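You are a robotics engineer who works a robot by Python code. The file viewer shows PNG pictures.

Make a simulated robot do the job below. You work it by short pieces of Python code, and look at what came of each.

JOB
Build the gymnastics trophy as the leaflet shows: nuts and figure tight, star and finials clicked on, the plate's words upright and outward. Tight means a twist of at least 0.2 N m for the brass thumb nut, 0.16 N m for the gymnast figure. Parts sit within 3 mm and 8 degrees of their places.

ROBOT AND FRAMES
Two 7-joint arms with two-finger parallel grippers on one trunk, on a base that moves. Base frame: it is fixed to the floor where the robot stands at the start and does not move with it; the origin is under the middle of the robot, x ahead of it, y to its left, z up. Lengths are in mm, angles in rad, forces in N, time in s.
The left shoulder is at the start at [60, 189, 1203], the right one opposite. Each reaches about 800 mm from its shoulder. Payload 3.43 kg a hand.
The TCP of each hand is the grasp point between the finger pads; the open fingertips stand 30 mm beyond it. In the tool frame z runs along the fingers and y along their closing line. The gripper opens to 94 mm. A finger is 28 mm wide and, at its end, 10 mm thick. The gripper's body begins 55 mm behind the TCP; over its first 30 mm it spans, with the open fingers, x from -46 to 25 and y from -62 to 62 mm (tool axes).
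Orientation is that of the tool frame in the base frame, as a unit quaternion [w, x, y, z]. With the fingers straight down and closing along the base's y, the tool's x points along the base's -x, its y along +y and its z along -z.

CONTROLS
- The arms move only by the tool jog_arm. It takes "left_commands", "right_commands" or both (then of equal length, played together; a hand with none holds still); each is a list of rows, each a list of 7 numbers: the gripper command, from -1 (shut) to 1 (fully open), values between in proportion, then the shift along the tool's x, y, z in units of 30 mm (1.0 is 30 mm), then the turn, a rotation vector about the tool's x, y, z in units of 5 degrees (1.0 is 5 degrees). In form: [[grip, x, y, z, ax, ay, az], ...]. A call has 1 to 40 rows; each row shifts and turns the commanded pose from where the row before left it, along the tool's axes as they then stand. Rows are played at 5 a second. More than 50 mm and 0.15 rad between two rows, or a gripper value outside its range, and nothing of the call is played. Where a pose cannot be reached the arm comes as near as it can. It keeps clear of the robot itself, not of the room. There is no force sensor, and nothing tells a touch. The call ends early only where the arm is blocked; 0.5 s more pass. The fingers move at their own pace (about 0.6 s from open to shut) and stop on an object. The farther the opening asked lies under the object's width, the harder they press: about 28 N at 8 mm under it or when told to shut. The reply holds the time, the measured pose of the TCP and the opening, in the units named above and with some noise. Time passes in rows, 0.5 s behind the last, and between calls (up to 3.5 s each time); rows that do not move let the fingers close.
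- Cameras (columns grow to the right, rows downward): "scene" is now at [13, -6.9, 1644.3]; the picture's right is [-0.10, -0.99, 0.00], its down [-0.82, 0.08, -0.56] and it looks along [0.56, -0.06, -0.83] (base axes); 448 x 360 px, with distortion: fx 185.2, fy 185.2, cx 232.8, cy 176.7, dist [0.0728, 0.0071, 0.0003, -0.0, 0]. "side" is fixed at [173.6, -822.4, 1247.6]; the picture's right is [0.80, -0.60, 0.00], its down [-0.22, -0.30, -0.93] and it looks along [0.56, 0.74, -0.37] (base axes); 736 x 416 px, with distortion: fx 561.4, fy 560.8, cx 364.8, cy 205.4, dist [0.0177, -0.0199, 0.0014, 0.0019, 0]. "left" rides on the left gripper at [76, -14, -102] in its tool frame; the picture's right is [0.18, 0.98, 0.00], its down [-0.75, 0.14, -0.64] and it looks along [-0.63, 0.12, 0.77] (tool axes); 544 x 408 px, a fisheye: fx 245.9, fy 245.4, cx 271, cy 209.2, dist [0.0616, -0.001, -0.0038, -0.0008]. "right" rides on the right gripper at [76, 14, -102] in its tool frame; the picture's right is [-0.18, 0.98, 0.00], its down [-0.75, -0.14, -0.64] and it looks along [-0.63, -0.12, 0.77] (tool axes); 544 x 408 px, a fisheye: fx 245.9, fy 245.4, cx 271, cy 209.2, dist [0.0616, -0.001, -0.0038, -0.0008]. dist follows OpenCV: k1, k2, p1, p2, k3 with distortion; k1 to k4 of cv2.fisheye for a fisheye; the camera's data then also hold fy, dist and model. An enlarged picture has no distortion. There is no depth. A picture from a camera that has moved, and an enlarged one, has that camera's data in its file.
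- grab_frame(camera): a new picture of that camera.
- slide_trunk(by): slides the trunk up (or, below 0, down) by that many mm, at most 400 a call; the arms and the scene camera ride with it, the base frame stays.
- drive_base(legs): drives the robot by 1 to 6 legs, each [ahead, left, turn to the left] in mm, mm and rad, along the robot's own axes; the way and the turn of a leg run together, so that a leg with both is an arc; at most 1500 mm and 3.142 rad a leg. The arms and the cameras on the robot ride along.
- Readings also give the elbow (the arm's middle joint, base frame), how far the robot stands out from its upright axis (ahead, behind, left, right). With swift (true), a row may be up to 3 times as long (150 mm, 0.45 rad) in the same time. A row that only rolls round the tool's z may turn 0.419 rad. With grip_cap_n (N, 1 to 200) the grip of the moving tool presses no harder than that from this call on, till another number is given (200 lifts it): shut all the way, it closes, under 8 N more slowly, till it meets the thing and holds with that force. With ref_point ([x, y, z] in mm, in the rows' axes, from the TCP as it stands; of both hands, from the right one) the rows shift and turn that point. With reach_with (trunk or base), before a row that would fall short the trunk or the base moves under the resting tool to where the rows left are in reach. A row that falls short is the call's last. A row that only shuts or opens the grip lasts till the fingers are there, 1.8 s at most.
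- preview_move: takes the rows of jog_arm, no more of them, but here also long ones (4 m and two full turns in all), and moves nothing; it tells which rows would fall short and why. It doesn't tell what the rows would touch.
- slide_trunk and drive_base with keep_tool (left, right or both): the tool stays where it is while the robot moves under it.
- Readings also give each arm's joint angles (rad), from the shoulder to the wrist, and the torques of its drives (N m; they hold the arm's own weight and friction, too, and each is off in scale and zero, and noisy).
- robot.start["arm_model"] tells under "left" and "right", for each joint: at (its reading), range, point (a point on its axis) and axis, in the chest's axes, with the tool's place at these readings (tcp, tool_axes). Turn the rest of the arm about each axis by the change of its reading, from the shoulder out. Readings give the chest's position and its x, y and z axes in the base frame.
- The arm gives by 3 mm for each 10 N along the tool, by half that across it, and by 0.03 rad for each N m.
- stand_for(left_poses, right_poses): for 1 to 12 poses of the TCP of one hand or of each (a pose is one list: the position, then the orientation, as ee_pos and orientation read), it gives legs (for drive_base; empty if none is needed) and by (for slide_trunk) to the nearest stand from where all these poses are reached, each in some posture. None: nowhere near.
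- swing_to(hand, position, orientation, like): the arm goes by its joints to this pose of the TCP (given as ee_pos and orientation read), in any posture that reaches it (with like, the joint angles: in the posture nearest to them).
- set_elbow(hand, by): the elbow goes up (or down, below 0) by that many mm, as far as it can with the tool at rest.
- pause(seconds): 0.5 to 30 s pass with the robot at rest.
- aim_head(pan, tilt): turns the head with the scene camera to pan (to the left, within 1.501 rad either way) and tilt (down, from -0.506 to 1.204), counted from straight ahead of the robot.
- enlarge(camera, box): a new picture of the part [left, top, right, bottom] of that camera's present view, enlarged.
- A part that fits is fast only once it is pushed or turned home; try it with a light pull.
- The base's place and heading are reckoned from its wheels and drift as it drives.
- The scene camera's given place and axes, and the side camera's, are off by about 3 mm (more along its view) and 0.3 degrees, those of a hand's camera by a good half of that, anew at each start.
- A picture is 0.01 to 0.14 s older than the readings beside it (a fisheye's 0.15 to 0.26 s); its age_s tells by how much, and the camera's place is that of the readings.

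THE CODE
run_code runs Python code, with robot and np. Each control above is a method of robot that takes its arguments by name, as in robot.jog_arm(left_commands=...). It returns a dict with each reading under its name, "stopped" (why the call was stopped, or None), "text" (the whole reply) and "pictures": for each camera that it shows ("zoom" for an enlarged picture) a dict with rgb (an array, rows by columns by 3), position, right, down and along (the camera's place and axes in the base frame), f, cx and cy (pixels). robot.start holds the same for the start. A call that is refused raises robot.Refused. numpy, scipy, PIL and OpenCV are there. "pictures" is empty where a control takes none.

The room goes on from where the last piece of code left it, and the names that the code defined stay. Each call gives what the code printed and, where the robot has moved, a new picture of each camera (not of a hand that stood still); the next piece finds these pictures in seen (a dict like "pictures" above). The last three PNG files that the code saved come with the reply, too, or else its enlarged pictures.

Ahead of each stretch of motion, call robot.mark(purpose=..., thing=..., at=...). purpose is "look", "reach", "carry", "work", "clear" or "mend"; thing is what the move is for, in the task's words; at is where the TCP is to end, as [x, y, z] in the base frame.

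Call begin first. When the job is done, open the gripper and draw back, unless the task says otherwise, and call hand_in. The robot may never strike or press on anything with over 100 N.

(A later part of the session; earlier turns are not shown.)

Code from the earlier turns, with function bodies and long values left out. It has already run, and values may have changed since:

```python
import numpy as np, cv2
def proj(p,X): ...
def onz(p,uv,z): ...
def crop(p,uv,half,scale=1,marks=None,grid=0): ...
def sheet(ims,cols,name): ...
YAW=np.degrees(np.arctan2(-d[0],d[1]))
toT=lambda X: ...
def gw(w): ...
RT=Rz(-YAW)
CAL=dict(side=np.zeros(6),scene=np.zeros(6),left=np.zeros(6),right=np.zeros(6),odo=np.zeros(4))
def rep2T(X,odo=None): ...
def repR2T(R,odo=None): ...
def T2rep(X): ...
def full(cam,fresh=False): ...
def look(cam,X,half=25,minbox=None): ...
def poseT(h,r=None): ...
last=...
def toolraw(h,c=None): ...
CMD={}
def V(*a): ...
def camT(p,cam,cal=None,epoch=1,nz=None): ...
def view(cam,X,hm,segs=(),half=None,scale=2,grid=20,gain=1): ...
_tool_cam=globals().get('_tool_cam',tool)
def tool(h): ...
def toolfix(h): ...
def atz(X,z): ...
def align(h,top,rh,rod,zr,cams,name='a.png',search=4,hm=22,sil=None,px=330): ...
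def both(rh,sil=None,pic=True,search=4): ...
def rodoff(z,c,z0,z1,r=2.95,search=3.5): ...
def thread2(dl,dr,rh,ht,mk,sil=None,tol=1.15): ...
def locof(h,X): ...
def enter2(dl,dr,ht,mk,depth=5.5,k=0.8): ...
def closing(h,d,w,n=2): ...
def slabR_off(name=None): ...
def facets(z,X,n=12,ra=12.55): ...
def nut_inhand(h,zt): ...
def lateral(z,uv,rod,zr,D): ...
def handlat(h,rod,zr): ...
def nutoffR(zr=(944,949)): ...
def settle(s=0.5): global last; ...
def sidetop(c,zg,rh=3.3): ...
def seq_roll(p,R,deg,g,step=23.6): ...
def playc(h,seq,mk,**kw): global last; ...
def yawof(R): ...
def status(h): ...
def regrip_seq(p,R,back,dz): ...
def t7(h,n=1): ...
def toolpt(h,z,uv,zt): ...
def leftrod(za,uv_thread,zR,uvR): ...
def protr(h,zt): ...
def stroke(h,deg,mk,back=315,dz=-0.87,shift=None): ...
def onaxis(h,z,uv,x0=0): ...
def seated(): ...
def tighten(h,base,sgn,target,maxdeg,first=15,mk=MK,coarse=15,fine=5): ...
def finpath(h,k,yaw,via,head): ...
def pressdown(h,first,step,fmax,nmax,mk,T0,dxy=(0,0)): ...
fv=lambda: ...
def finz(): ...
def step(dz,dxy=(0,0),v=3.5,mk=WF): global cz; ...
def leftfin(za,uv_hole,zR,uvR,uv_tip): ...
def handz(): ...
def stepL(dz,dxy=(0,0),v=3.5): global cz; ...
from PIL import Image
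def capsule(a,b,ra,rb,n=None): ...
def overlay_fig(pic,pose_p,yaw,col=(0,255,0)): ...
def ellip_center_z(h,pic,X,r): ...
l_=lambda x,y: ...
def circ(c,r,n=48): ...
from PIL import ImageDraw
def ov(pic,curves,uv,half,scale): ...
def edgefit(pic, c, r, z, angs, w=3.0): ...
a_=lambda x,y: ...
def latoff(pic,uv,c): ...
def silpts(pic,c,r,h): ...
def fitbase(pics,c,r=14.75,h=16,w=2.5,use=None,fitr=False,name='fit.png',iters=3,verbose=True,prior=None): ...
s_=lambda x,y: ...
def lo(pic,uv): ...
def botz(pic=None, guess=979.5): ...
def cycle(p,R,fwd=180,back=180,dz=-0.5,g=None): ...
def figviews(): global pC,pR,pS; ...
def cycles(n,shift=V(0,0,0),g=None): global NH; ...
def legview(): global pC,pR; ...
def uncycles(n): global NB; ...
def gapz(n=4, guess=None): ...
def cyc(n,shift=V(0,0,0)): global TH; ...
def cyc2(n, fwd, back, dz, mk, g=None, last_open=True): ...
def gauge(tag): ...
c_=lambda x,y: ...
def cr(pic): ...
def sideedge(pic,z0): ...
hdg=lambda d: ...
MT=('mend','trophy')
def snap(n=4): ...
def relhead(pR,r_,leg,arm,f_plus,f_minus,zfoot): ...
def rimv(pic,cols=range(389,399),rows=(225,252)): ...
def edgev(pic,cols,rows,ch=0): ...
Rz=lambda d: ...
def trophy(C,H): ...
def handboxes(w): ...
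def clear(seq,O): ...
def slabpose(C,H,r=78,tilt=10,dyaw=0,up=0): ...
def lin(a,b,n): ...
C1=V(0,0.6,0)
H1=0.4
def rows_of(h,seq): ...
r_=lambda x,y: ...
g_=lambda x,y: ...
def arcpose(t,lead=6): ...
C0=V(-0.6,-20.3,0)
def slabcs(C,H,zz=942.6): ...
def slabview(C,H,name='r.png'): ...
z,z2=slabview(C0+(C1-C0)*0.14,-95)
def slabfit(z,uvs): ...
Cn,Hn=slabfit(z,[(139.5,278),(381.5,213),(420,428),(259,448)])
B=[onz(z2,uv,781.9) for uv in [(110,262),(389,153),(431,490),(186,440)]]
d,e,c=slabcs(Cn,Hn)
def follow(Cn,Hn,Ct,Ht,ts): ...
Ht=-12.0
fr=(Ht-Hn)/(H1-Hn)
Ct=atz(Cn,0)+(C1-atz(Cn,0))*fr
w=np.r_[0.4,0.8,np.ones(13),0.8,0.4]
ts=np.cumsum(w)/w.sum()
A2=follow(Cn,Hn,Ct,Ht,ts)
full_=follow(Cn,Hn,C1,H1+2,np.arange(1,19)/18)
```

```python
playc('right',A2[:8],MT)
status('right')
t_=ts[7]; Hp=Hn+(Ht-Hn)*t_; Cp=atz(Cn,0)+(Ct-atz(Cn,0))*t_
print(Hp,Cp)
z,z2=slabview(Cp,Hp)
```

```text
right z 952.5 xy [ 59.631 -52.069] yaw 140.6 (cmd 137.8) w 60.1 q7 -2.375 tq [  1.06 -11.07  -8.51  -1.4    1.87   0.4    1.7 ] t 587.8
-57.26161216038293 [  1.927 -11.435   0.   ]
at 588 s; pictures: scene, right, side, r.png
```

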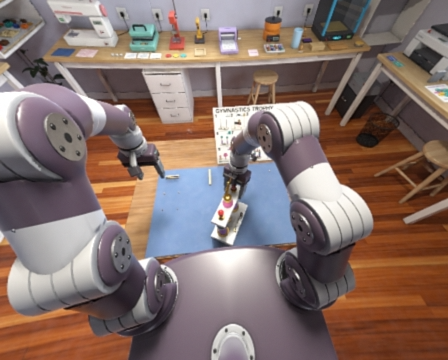

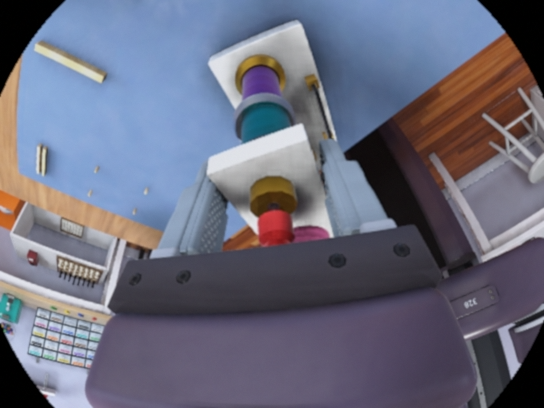

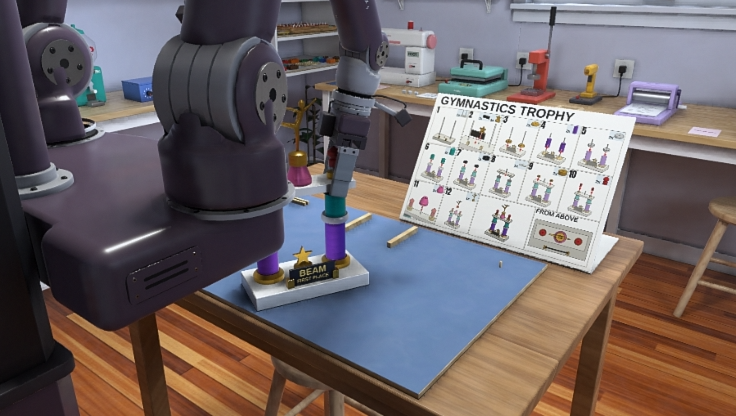

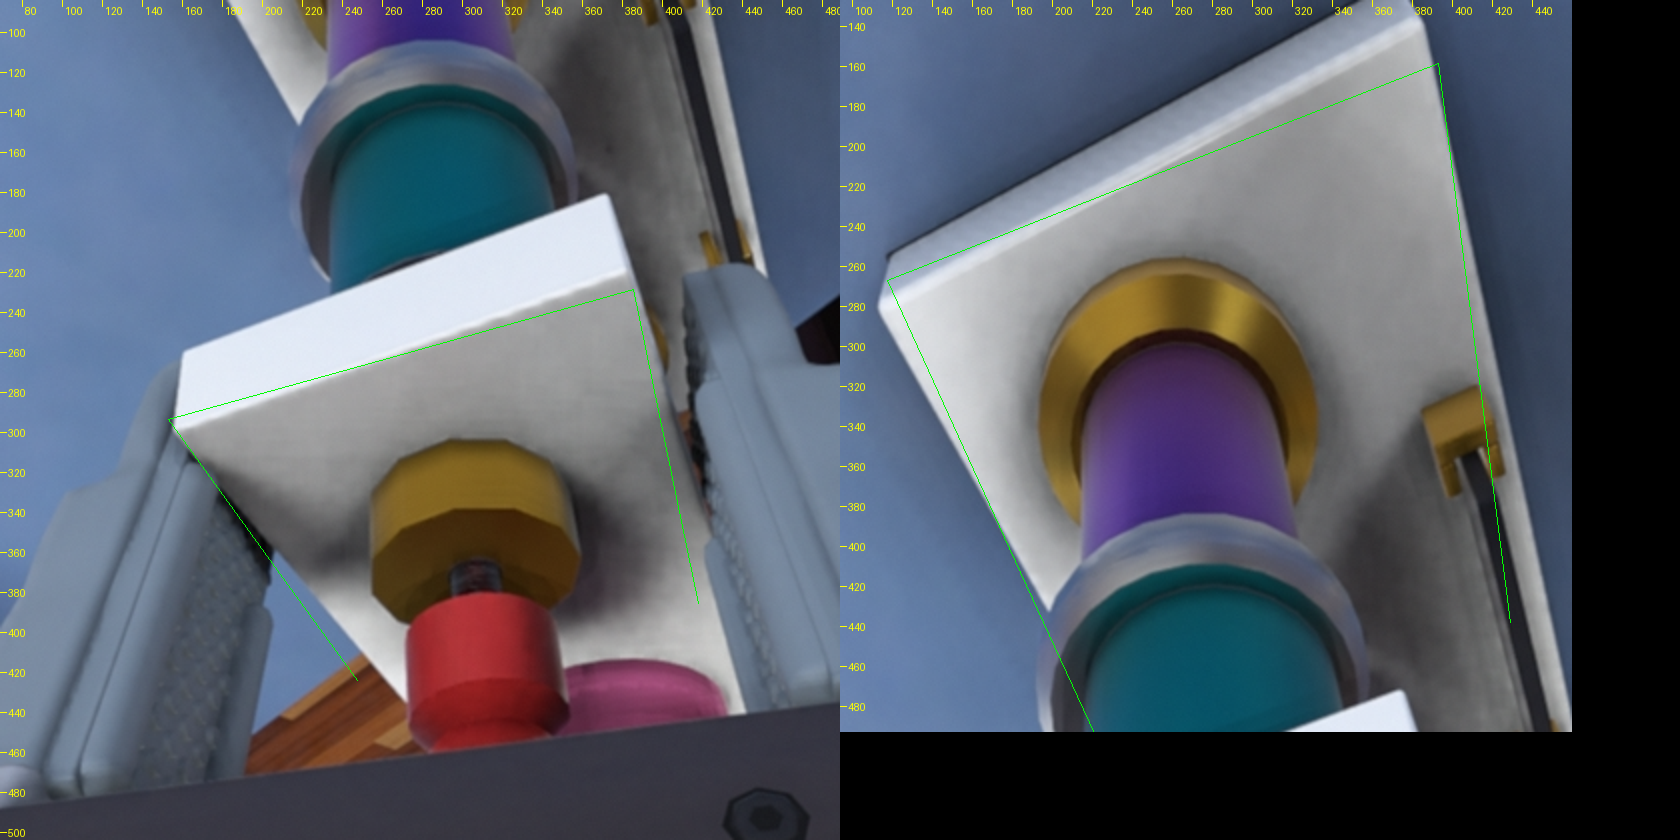

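```python
Cn,Hn=slabfit(z,[(155.5,299.5),(383,219.5),(418,339),(272,433)])
B=[onz(z2,uv,781.9) for uv in [(113,280),(386,137),(458,472),(198,432)]]
d,e,c=slabcs(Cn,Hn)
for b in B: print(np.round([(b-c)@d,(b-c)@e],1))
print(hdg(B[2]-B[1]),hdg(B[3]-B[0]))
p,R=tool('right')
print(clear([(p,R,gw(60))],trophy(atz(Cn,0),Hn)))
from_=np.array([(p-Cn)@d,(p-Cn)@e]); print(from_)
print(np.round(last['right_joints'],2) if 'right_joints' in last else [k for k in last.keys()])
```

```text
H -60.8076137278708 -62.19868310239851 end -151.76311776800432 w 54.43357577819454 centre [ -1.1 -17.1 942.6] end in tool [21.1 -5.6  5. ]
[99.8 43.1]
[101.4 -56.4]
[-26.9 -59.5]
[37.9 42.1]
-62.86079087582777 -62.39948098609344
{'nuts': (np.float64(17.1), 'tip', 0), 'slab': (np.float64(0.0), 'tip', 0), 'cols': (np.float64(10.0), 'tip', 0), 'fin-': (np.float64(10.6), 'body', 0), 'figure': (np.float64(15.5), 'back', 0)}
[70.018 -1.746]
['stopped', 'text', 'clock', 'left_ee_pos', 'left_orientation', 'left_width', 'left_joint angles', 'left_joint torques', 'left_elbow', 'right_ee_pos', 'right_orientation', 'right_width', 'right_joint angles', 'right_joint torques', 'right_elbow', "right joints allow a turn about the tool's z of", 'trunk travel left (down, up)', 'robot x, y, heading', 'stands out', 'chest position', 'chest axes', 'head pan, tilt', 'pictures']
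at 588 s; pictures: none, as the robot has not moved
```

```python
Hn=-62.0
full_=follow(Cn,Hn,C1,H1+2,np.arange(1,13)/12)
pv=robot.preview_move(right_commands=rows_of('right',full_))['text']; print(pv[:500])
Ht=-8.0; fr=(Ht-Hn)/(H1-Hn)
Ct=atz(Cn,0)+(C1-atz(Cn,0))*min(1,fr*1.08)
w=np.r_[0.4,0.8,np.ones(8),0.8,0.4]; ts=np.cumsum(w)/w.sum()
A3=follow(Cn,Hn,Ct,Ht,ts)
for s in A3: print(np.round(s[0],1),round(yawof(s[1]),1))
if 'every row is in reach' in pv:
    playc('right',A3,MT); status('right')
    z,z2=slabview(Ct,Ht)
```

```text
every row is in reach
[ 58.7 -52.  953.1] 135.7
[ 56.  -54.9 953.1] 131.5
[ 52.3 -58.3 953.1] 126.3
[ 48.1 -61.4 953.1] 121.1
[ 43.6 -64.  953.1] 116.0
[ 38.6 -66.2 953.1] 110.8
[ 33.4 -67.9 953.1] 105.6
[ 27.8 -69.1 953.1] 100.4
[ 22.1 -69.8 953.1] 95.2
[ 16.1 -70.  953.1] 90.0
[ 11.3 -69.7 953.1] 85.8
[  8.8 -69.4 953.1] 83.8
right z 952.7 xy [  8.901 -72.363] yaw 86.8 (cmd 83.8) w 63.0 q7 -1.831 tq [ 0.85 -8.11 -7.49 -0.55  1.63  0.2   1.74] t 590.5
at 591 s; pictures: scene, right, side, r.png
```

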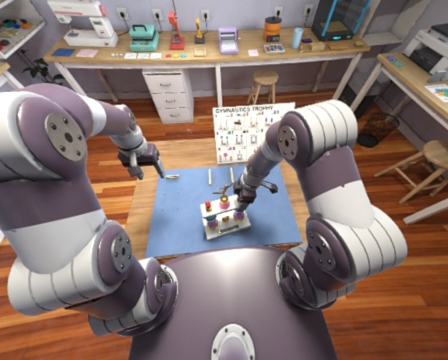

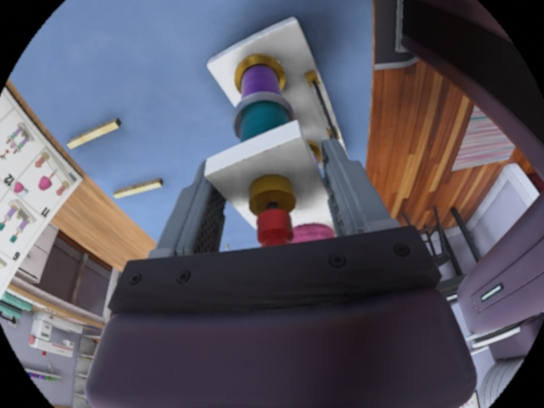

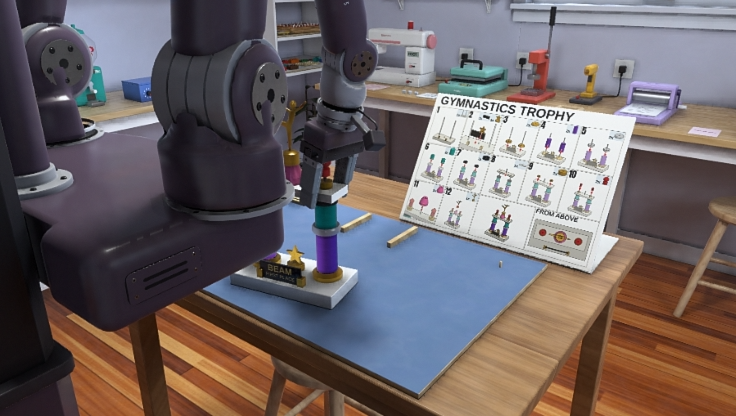

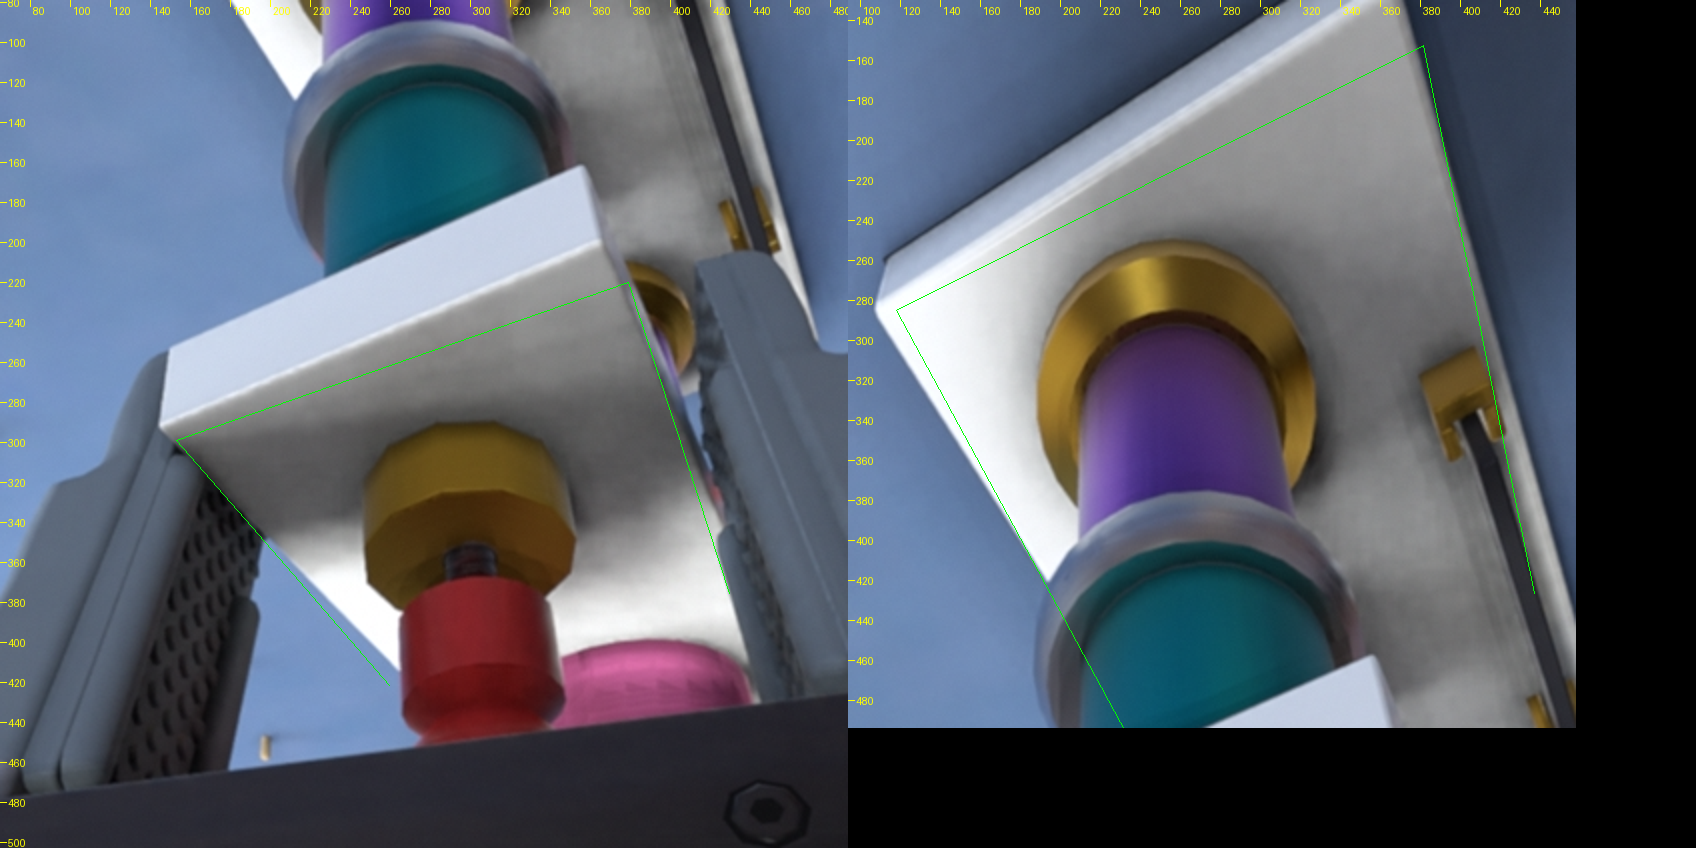

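```python
Cn,Hn=slabfit(z,[(145,293),(366,199),(425,347),(264,413)])
B=[onz(z2,uv,781.9) for uv in [(108,285),(375,141),(456,434),(193,420)]]
d,e,c=slabcs(Cn,Hn)
for b in B: print(np.round([(b-c)@d,(b-c)@e],1))
print(hdg(B[2]-B[1]),hdg(B[3]-B[0]))
p,R=tool('right')
print(clear([(p,R,gw(63))],trophy(atz(Cn,0),Hn)))
print(np.array([(p-Cn)@d,(p-Cn)@e]))
print(last['right_joint angles'], last['right_elbow'])
im,zs=view('scene',V(0,0,900),170,scale=2); im.save('s.png')
```

```text
H -10.578784743357005 -11.80897350010485 end -101.87534095718625 w 53.56910377507991 centre [ -3.6  -5.4 942.6] end in tool [22.8 -6.4  4.8]
[99.5 42.4]
[ 96.  -56.6]
[-14.6 -59. ]
[43.  41.7]
-12.403310487494936 -11.943139487394948
{'nuts': (np.float64(18.3), 'finger', 0), 'slab': (np.float64(0.0), 'finger', 0), 'cols': (np.float64(12.4), 'tip', 0), 'fin-': (np.float64(10.2), 'body', 0), 'figure': (np.float64(12.1), 'back', 0)}
[68.059 -0.771]
[-0.241, 0.12, 0.712, 1.922, 0.599, 0.412, -1.831] [522.5, -223.2, 1389.6]
at 591 s; pictures: s.png
```

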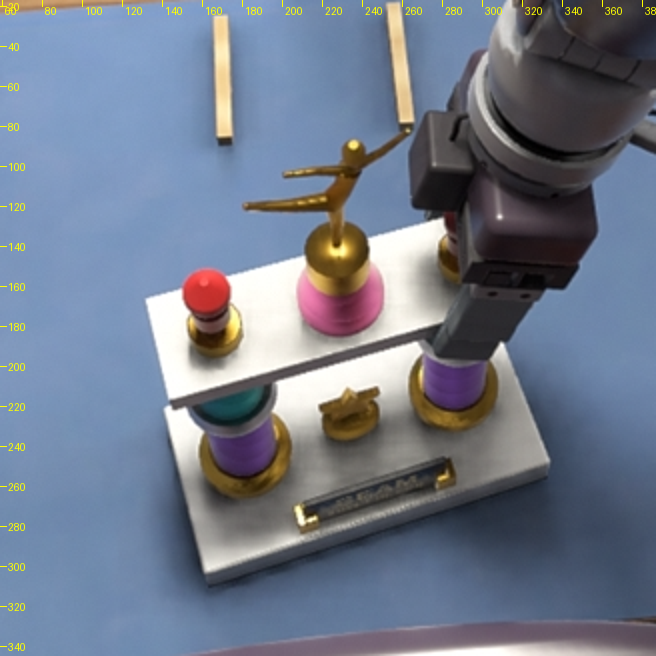

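```python
Hn=-11.9
Ct=atz(Cn,0)+V(2.0,1.5,0); Ht=0.8
A4=follow(Cn,Hn,Ct,Ht,[0.2,0.55,0.85,1.0])
pv=robot.preview_move(right_commands=rows_of('right',A4))['text']; print(pv[:300])
if 'every row is in reach' in pv:
    playc('right',A4,MT); status('right')
    z,z2=slabview(Ct,Ht)
```

```text
every row is in reach
right z 952.8 xy [ -5.462 -71.776] yaw 74.0 (cmd 71.1) w 63.7 q7 -1.709 tq [ 0.85 -7.14 -8.36 -2.05  1.6  -0.25  1.83] t 591.6
at 592 s; pictures: scene, right, side, r.png
```

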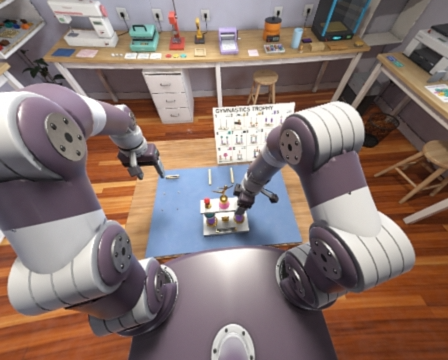

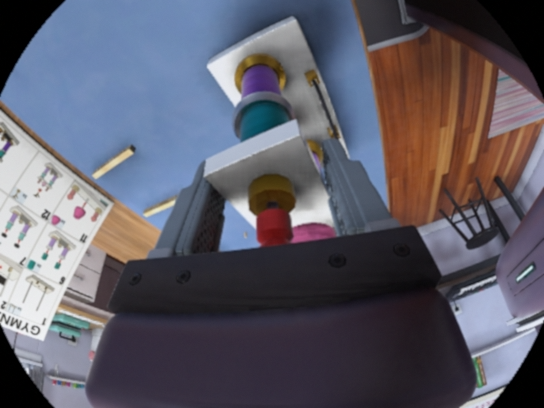

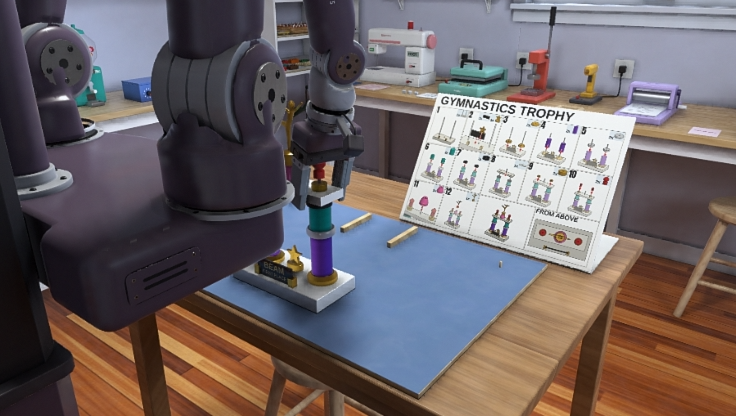

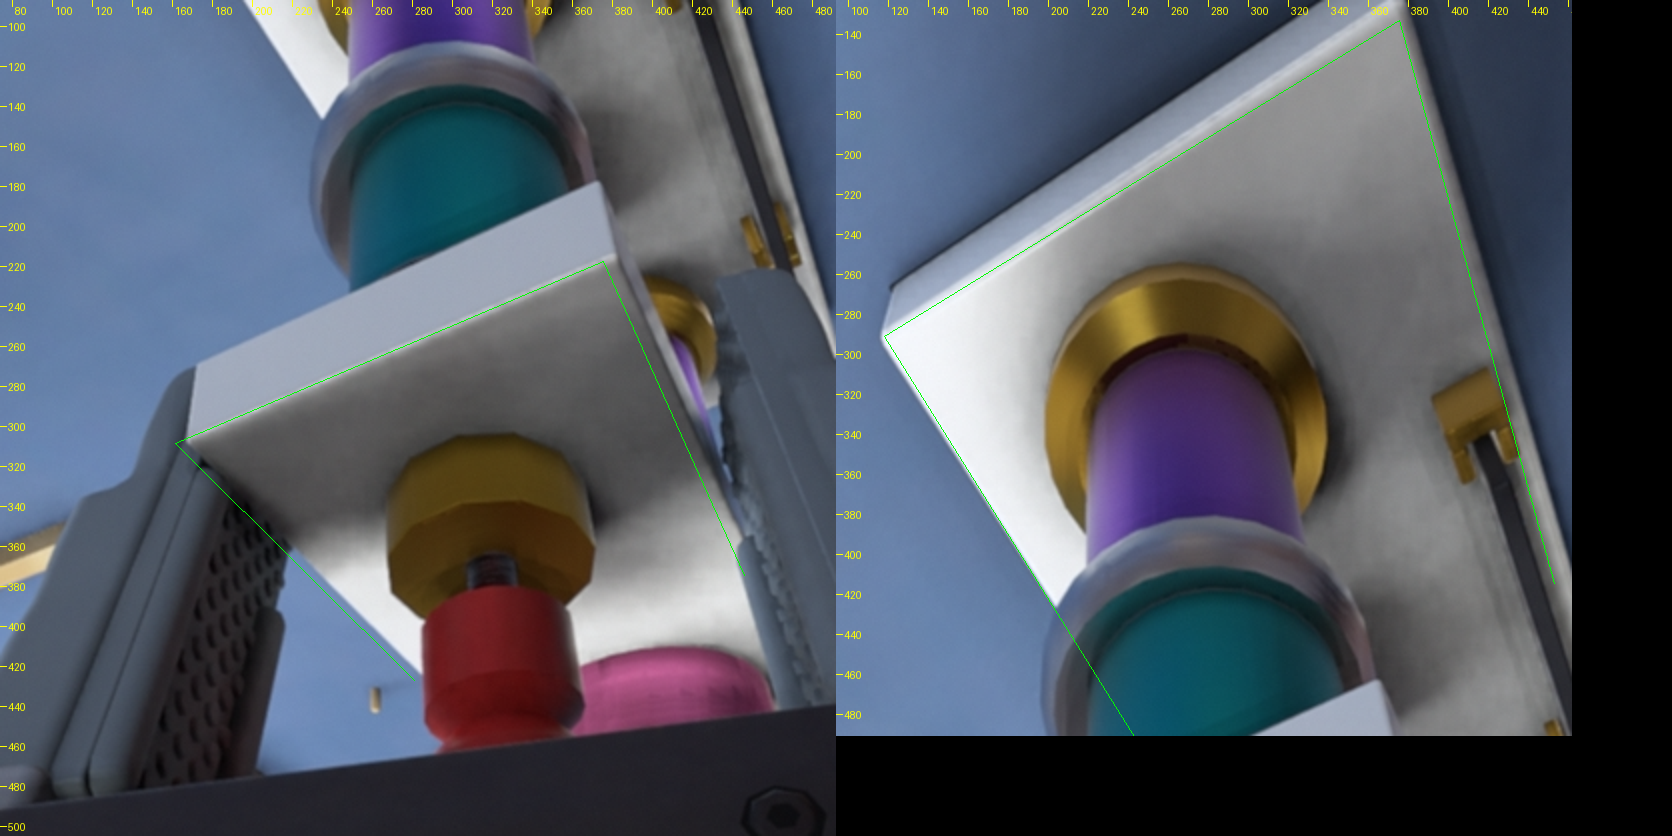

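```python
Cn,Hn=slabfit(z,[(167.5,307.5),(382,214),(444,357),(284,424)])
Cn=atz(Cn,0); Hn=0.3
p,R=tool('right'); pc,Rc=CMD['right']
pad=p+R[:,2]*17
def at(dyaw,dn,dt,dz,g):
    Rq=Rz(dyaw)@Rc; return (pad+V(dn,dt,dz)-Rq[:,2]*17,Rq,g)
S=[at(5,0,0,0,gw(68)),at(12,0,-1,0,gw(80)),at(16,0,-6,1,gw(84)),at(18,0,-22,5,gw(88)),at(18,0,-52,16,gw(90)),at(18,4,-88,38,1),at(18,14,-118,68,1),at(18,26,-140,96,1),at(18,33,-151,112,1)]
for s in S: print(np.round(s[0],1),round(yawof(s[1]),1),round(s[2],2))
O=trophy(Cn,Hn)
for i in range(len(S)): print(i,clear(S[i:i+1],O))
print(robot.preview_move(right_commands=rows_of('right',S))['text'][:400])
```

```text
H 0.8152928769762984 0.549966199995909 end -89.82555519975524 w 54.065030969610845 centre [ -3.2  -3.9 942.6] end in tool [22.7 -7.4  5. ]
[ -5.4 -72.  952.8] 76.1 0.45
[ -4.9 -73.1 952.8] 83.1 0.7
[ -4.6 -78.1 953.8] 87.1 0.79
[ -4.5 -94.1 957.8] 89.1 0.87
[  -4.5 -124.1  968.8] 89.1 0.91
[  -0.5 -160.1  990.8] 89.1 1
[   9.5 -190.1 1020.8] 89.1 1
[  21.5 -212.1 1048.8] 89.1 1
[  28.5 -223.1 1064.8] 89.1 1
0 {'nuts': (np.float64(20.9), 'tip', 0), 'slab': (np.float64(1.3), 'finger', 0), 'cols': (np.float64(13.8), 'tip', 0), 'fin-': (np.float64(10.5), 'body', 0), 'figure': (np.float64(14.1), 'back', 0)}
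1 {'slab': (np.float64(9.7), 'finger', 0), 'cols': (np.float64(19.7), 'tip', 0), 'fin-': (np.float64(10.7), 'body', 0), 'figure': (np.float64(15.6), 'back', 0)}
2 {'slab': (np.float64(13.0), 'tip', 0), 'cols': (np.float64(21.7), 'tip', 0), 'fin-': (np.float64(12.8), 'body', 0), 'figure': (np.float64(20.3), 'back', 0)}
3 {'slab': (np.float64(15.5), 'tip', 0), 'cols': (np.float64(24.3), 'tip', 0), 'fin-': (np.float64(20.6), 'back', 0)}
4 {'slab': (np.float64(19.3), 'tip', 0)}
5 {}
6 {}
7 {}
8 {}
every row is in reach
at 592 s; pictures: scene, side
```

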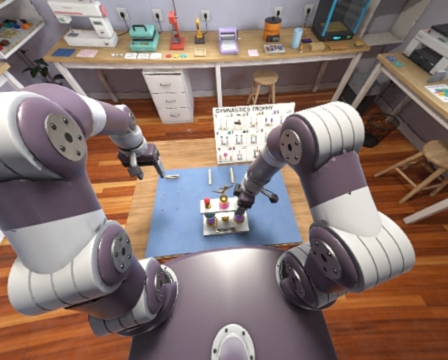

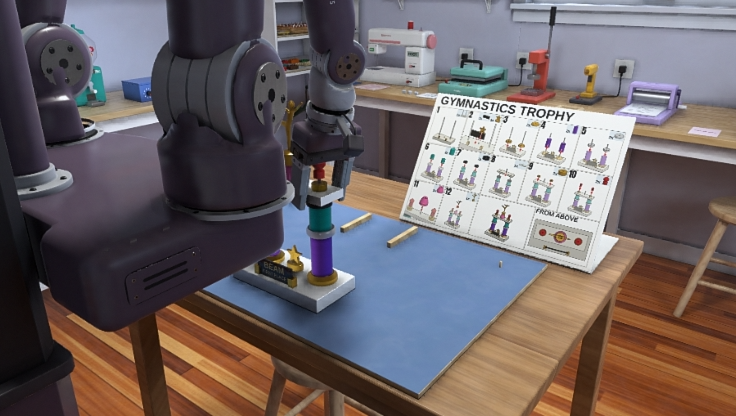

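```python
MC=('clear','trophy')
playc('right',S[:2],MC); status('right')
if last['right_width']>74:
    playc('right',S[2:],MC); status('right')
```

```text
Traceback (most recent call last):
  File "code213", line 2, in <module>
    playc('right',S[:2],MC); status('right')
    ~~~~~^^^^^^^^^^^^^^^^^^
TypeError: unsupported operand type(s) for +: 'float' and 'dict'
at 592 s; pictures: none, as the robot has not moved
```

```python
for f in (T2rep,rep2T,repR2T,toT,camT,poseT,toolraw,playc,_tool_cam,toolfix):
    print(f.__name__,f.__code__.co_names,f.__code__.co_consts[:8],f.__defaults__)
print(last['right_ee_pos'],last['right_orientation'],last['robot x, y, heading'])
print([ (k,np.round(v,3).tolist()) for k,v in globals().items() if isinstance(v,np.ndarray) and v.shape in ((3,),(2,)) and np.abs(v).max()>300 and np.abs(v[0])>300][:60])
```

```text
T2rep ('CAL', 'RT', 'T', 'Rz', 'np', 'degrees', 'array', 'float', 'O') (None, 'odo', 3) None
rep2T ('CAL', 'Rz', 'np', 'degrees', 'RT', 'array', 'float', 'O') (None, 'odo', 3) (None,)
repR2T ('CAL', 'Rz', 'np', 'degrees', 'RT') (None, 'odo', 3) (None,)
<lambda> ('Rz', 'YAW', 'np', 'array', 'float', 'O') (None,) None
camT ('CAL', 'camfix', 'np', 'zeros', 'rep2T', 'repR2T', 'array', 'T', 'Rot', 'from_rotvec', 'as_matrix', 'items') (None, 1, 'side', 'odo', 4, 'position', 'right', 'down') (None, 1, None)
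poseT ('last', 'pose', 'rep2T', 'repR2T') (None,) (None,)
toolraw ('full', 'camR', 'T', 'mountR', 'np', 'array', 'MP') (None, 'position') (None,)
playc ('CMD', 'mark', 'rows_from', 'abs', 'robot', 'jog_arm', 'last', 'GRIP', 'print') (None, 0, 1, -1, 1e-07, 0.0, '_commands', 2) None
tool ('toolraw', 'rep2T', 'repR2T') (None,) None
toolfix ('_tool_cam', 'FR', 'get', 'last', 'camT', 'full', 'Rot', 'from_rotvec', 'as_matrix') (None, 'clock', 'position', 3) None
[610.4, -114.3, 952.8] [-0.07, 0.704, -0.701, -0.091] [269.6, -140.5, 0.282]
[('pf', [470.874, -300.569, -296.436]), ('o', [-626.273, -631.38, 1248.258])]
at 592 s; pictures: none, as the robot has not moved
```

```python
OBT=O; O=np.zeros(3)
print(RT,YAW,CAL['odo'] if isinstance(CAL,dict) else CAL)
p0_,R0_=tool('right')
print(p,p0_,RT.T@(p0_-p))
sc=camT(full('scene'),'scene')
print(sc['position'],zs['position'],RT.T@(sc['position']-zs['position']))
z3=look('right',V(0,0,0)+p0_,50)
print(RT.T@(z3['position']-z['position']))
```

```text
[[ 0.961  0.277  0.   ]
 [-0.277  0.961 -0.   ]
 [-0.     0.     1.   ]] 16.101737518952064 [ 1.722 -0.619 -0.086 -0.   ]
[ -5.462 -71.776 952.832] [ 556.692 -279.479  952.832] [597.706 -43.645   0.   ]
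[ 238.921 -213.228 1595.052] [-322.517   -5.212 1595.052] [597.106 -44.145   0.   ]
[597.706 -43.645   0.   ]
at 592 s; pictures: 1774_zoom.png
```

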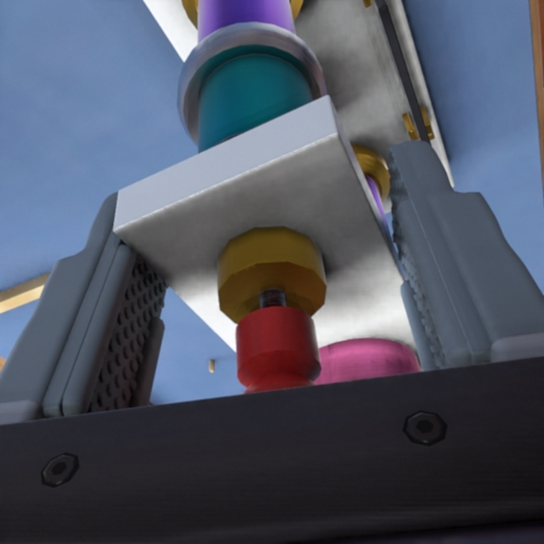

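```python
O=RT.T@(p0_-p); O[2]=0
p1_,R1_=tool('right'); print(O,p1_,CMD['right'][0],pc,T2rep(p1_),last['right_ee_pos'])
assert np.linalg.norm(p1_-p)<0.01 and np.allclose(CMD['right'][0],pc) and np.linalg.norm(T2rep(p1_)-last['right_ee_pos'])<3
playc('right',S[:2],MC); status('right')
if last['right_width']>74:
    playc('right',S[2:],MC); status('right')
```

```text
[597.706 -43.645   0.   ] [ -5.383 -71.562 952.832] [ -3.55  -69.096 953.095] [ -3.55  -69.096 953.095] [ 610.582 -113.77   952.919] [610.4, -114.3, 952.8]
Traceback (most recent call last):
  File "code216", line 3, in <module>
    assert np.linalg.norm(p1_-p)<0.01 and np.allclose(CMD['right'][0],pc) and np.linalg.norm(T2rep(p1_)-last['right_ee_pos'])<3
           ^^^^^^^^^^^^^^^^^^^^^^^^^^^^^^^^^^^^^^^^^^^^^^^^^^^^^^^^^^^^^^^^^^^^^^^^^^^^^^^^^^^^^^^^^^^^^^^^^^^^^^^^^^^^^^^^^^^^
AssertionError
at 592 s; pictures: none, as the robot has not moved
```

```python
playc('right',S[:2],MC); status('right')
if last['right_width']>74:
    playc('right',S[2:],MC); status('right')
```

```text
right z 952.1 xy [ -5.086 -73.461] yaw 83.1 (cmd 83.1) w 79.7 q7 -1.841 tq [-0.2  -8.16 -9.16 -1.8   0.    0.1   0.22] t 592.4
right z 1063.4 xy [  28.356 -223.243] yaw 89.2 (cmd 89.1) w 93.6 q7 -2.03 tq [-0.36 -7.58 -9.23 -3.56  0.03  0.13  0.22] t 594.2
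at 594 s; pictures: scene, right, side
```

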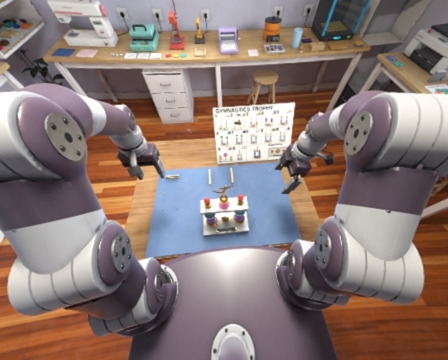

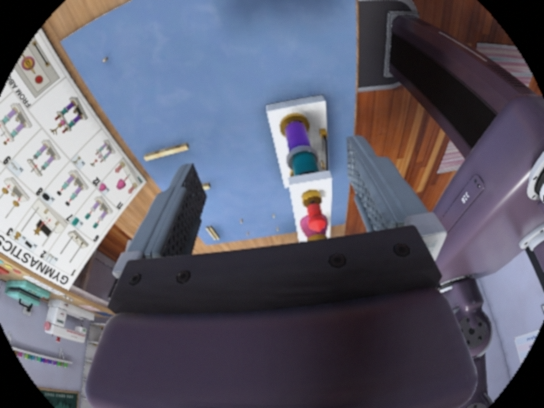

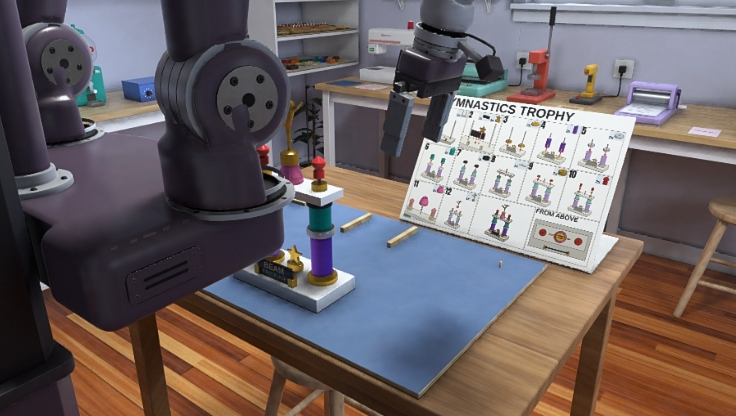

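```python
im1,zs=view('scene',V(0,0,900),150,scale=2)
im2,zd=view('side',V(0,0,915),185,scale=1.4)
sheet([im1,im2],2,'fin1.png')
a=robot.enlarge(camera='side',box=[470,190,610,270]); Image.fromarray(a['pictures']['zoom']['rgb']).resize((1288,736),Image.LANCZOS).save('fin2.png')
im3,zl=view('left',V(0,0,920),170,scale=1.5)
im4,zr=view('right',V(0,0,900),130,scale=1.5)
sheet([im3,im4],2,'fin3.png')
```

```text
at 594 s; pictures: fin1.png, fin2.png, fin3.png
```

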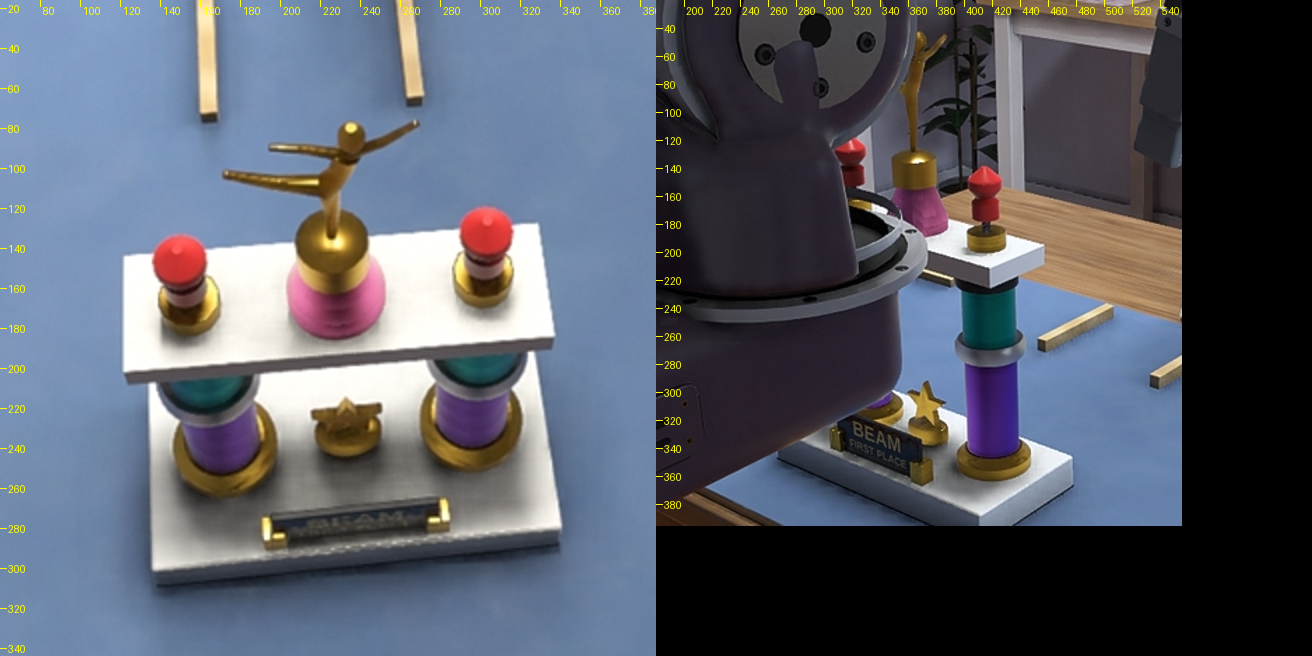

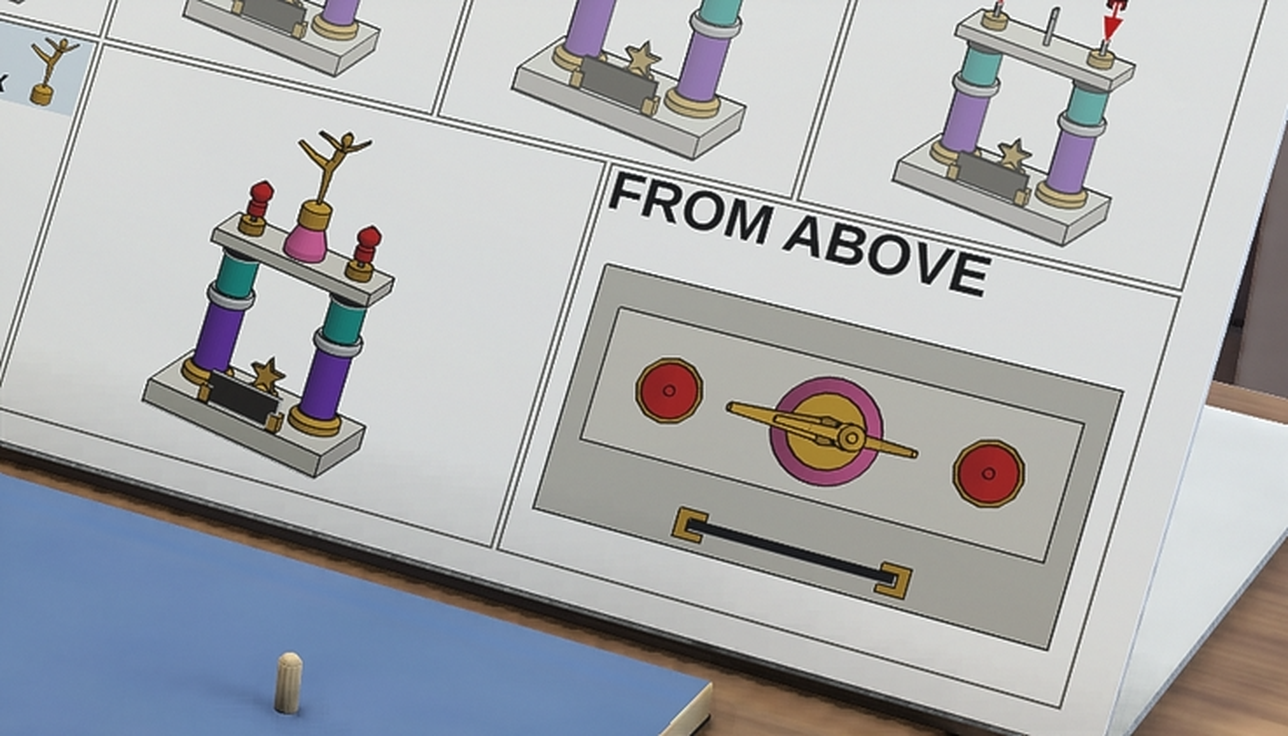

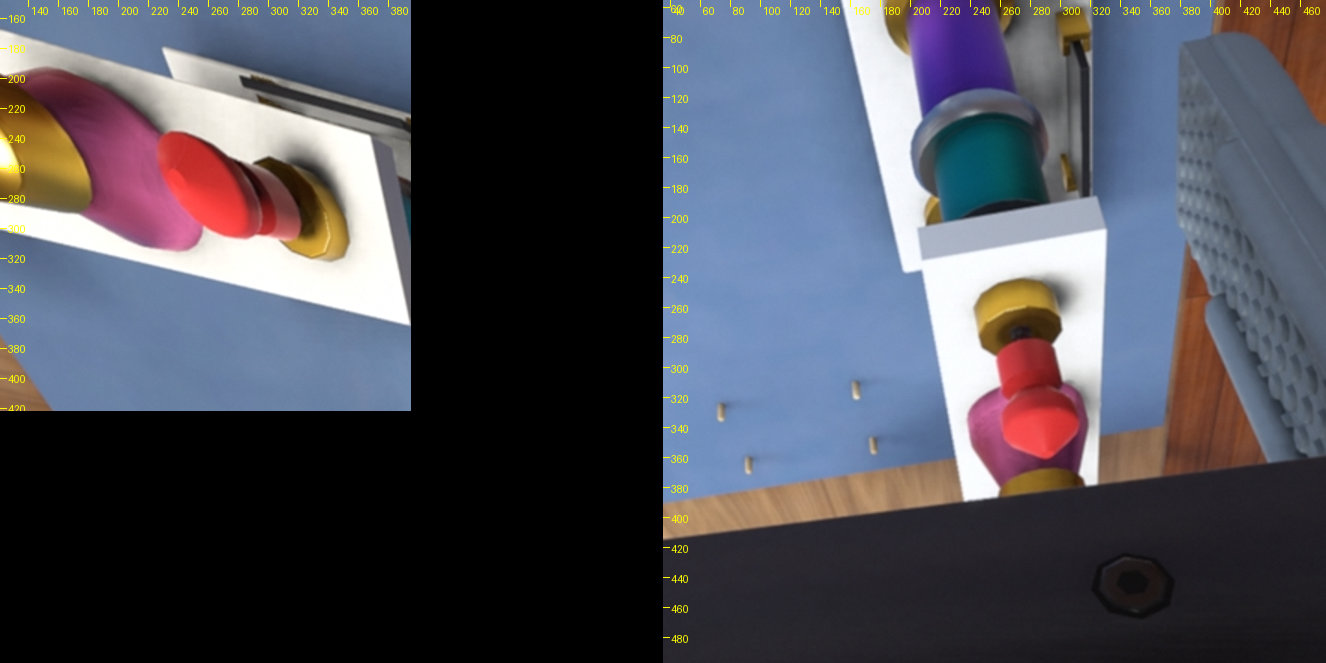

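```python
cs_=[onz(zs,uv,942.6) for uv in [(121.5,143.5),(328.5,127.5),(336.5,184.5),(122.5,202.5)]]
cen=np.mean(cs_,0); print('centre',np.round(cen,1),'H',hdg(cs_[0]-cs_[1]),hdg(cs_[3]-cs_[2]))
ims=[]; zz={}
for nm,X_,hm in (('finR',cen+V(0,-62,35),35),('finL',cen+V(0,62,35),35),('fig',cen+V(0,0,85),62)):
    im,zz[nm]=view('side',X_,hm,scale=2.5,gain=1.3); ims.append(im)
sheet(ims,3,'fin1.png')
im,zf=view('scene',cen+V(0,0,90),60,scale=3); im.save('fin2.png')
print([round(float(v),1) for v in proj(zz['finR'],cen+V(0,-62,54.9))[0]],[round(float(v),1) for v in proj(zz['finL'],cen+V(0,62,54.9))[0]])
```

```text
centre [ -4.8  -5.  942.6] H 0.5670673820587323 0.3764948293667497
[365.6, 135.6] [363.4, 140.0]
at 594 s; pictures: fin2.png
```

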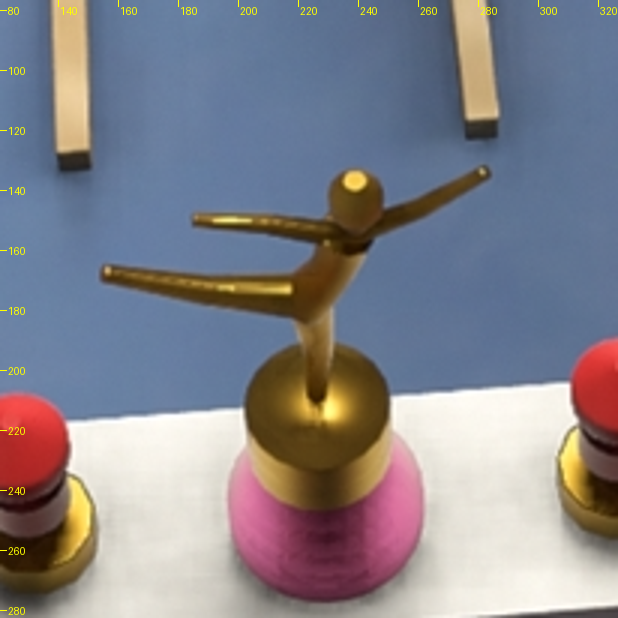

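```python
TT=trophy(V(cen[0],cen[1],0),0.5)
def ovl(cam,X_,hm,keys,scale):
    z_=look(cam,X_,hm); uv=proj(z_,X_)[0]; half=int(hm*z_['f']/np.linalg.norm(X_-z_['position']))
    im=crop(z_,uv,half,scale,grid=20); dr=ImageDraw.Draw(im); x0=int(round(uv[0]-half)); y0=int(round(uv[1]-half))
    for k in keys:
        for q in (proj(z_,TT[k][::max(1,len(TT[k])//150)])-[x0,y0]+0.5)*scale-0.5: dr.ellipse([q[0]-1,q[1]-1,q[0]+1,q[1]+1],fill=(0,255,0))
    return im
print({k:len(v) for k,v in TT.items()})
sheet(ims,3,'last_a.png')
sheet([ovl('scene',cen+V(0,0,90),60,['figure'],2.5),ovl('side',cen+V(0,0,85),62,['figure'],2.5)],2,'last_b.png')
```

```text
{'figure': 734, 'fin+': 680, 'fin-': 680, 'nuts': 174, 'cone': 352, 'slab': 2318, 'cols': 2034}
at 594 s; pictures: last_b.png
```

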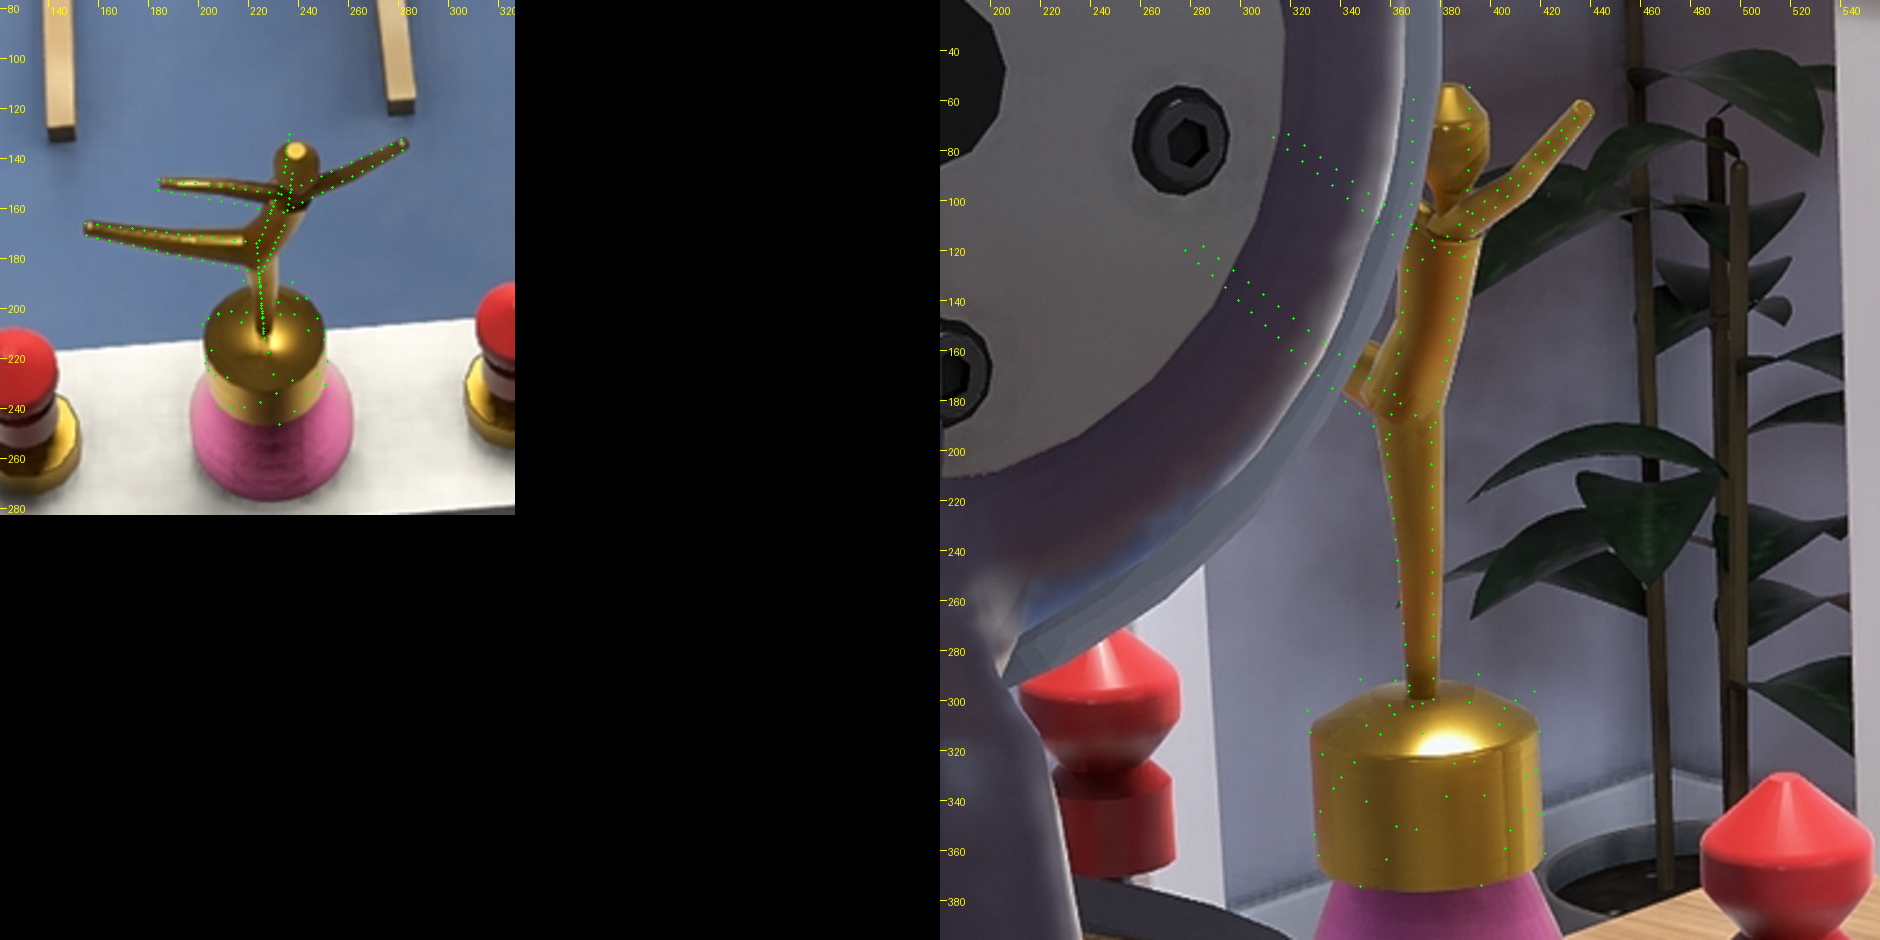

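```python
sheet(ims[:2],2,'last_c.png')
for k,t_ in (('finR',-62),('finL',62)):
    print(k,np.round(proj(zz[k],cen+V(0,t_,54.9))[0],1),'px per mm',round(float(np.linalg.norm(proj(zz[k],cen+V(0,t_,54.9))[0]-proj(zz[k],cen+V(0,t_,53.9))[0])),2))
```

```text
finR [365.6 135.6] px per mm 3.68
finL [363.4 140. ] px per mm 3.44
at 594 s; pictures: last_c.png
```

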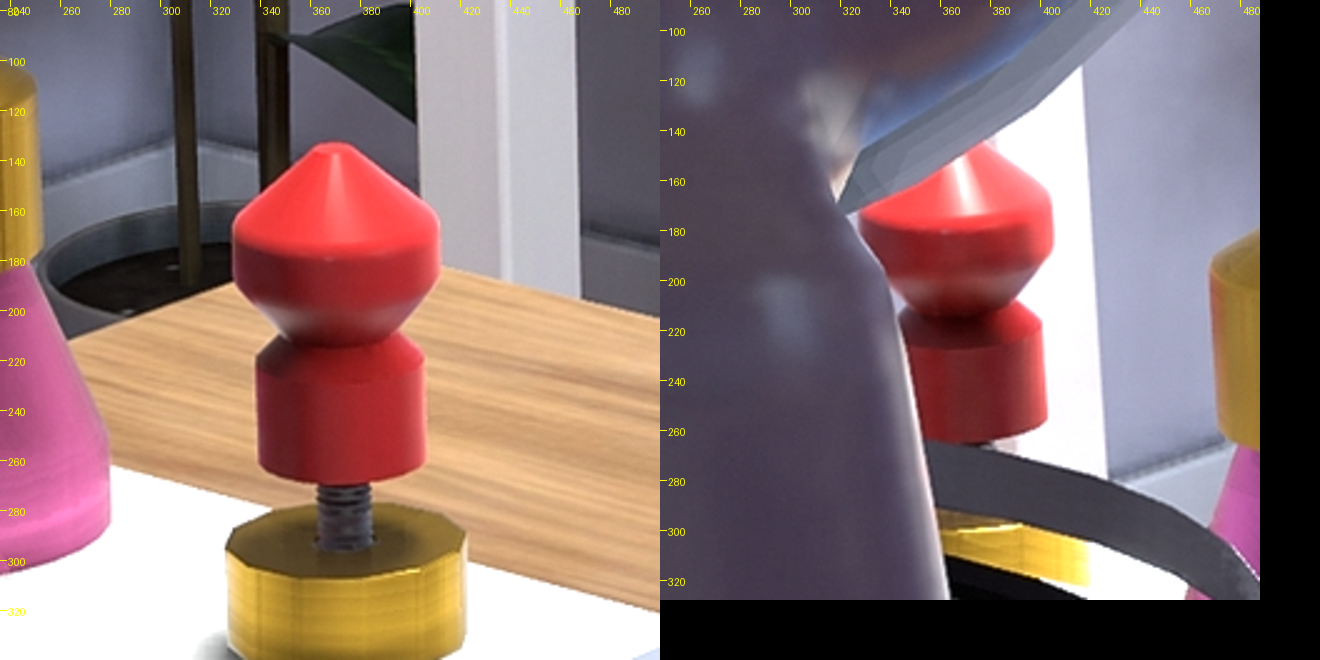

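```python
a=robot.enlarge(camera='side',box=[486,200,522,230]); Image.fromarray(a['pictures']['zoom']['rgb']).resize((1080,900),Image.LANCZOS).save('last_d.png')
```

```text
at 594 s; pictures: last_d.png
```

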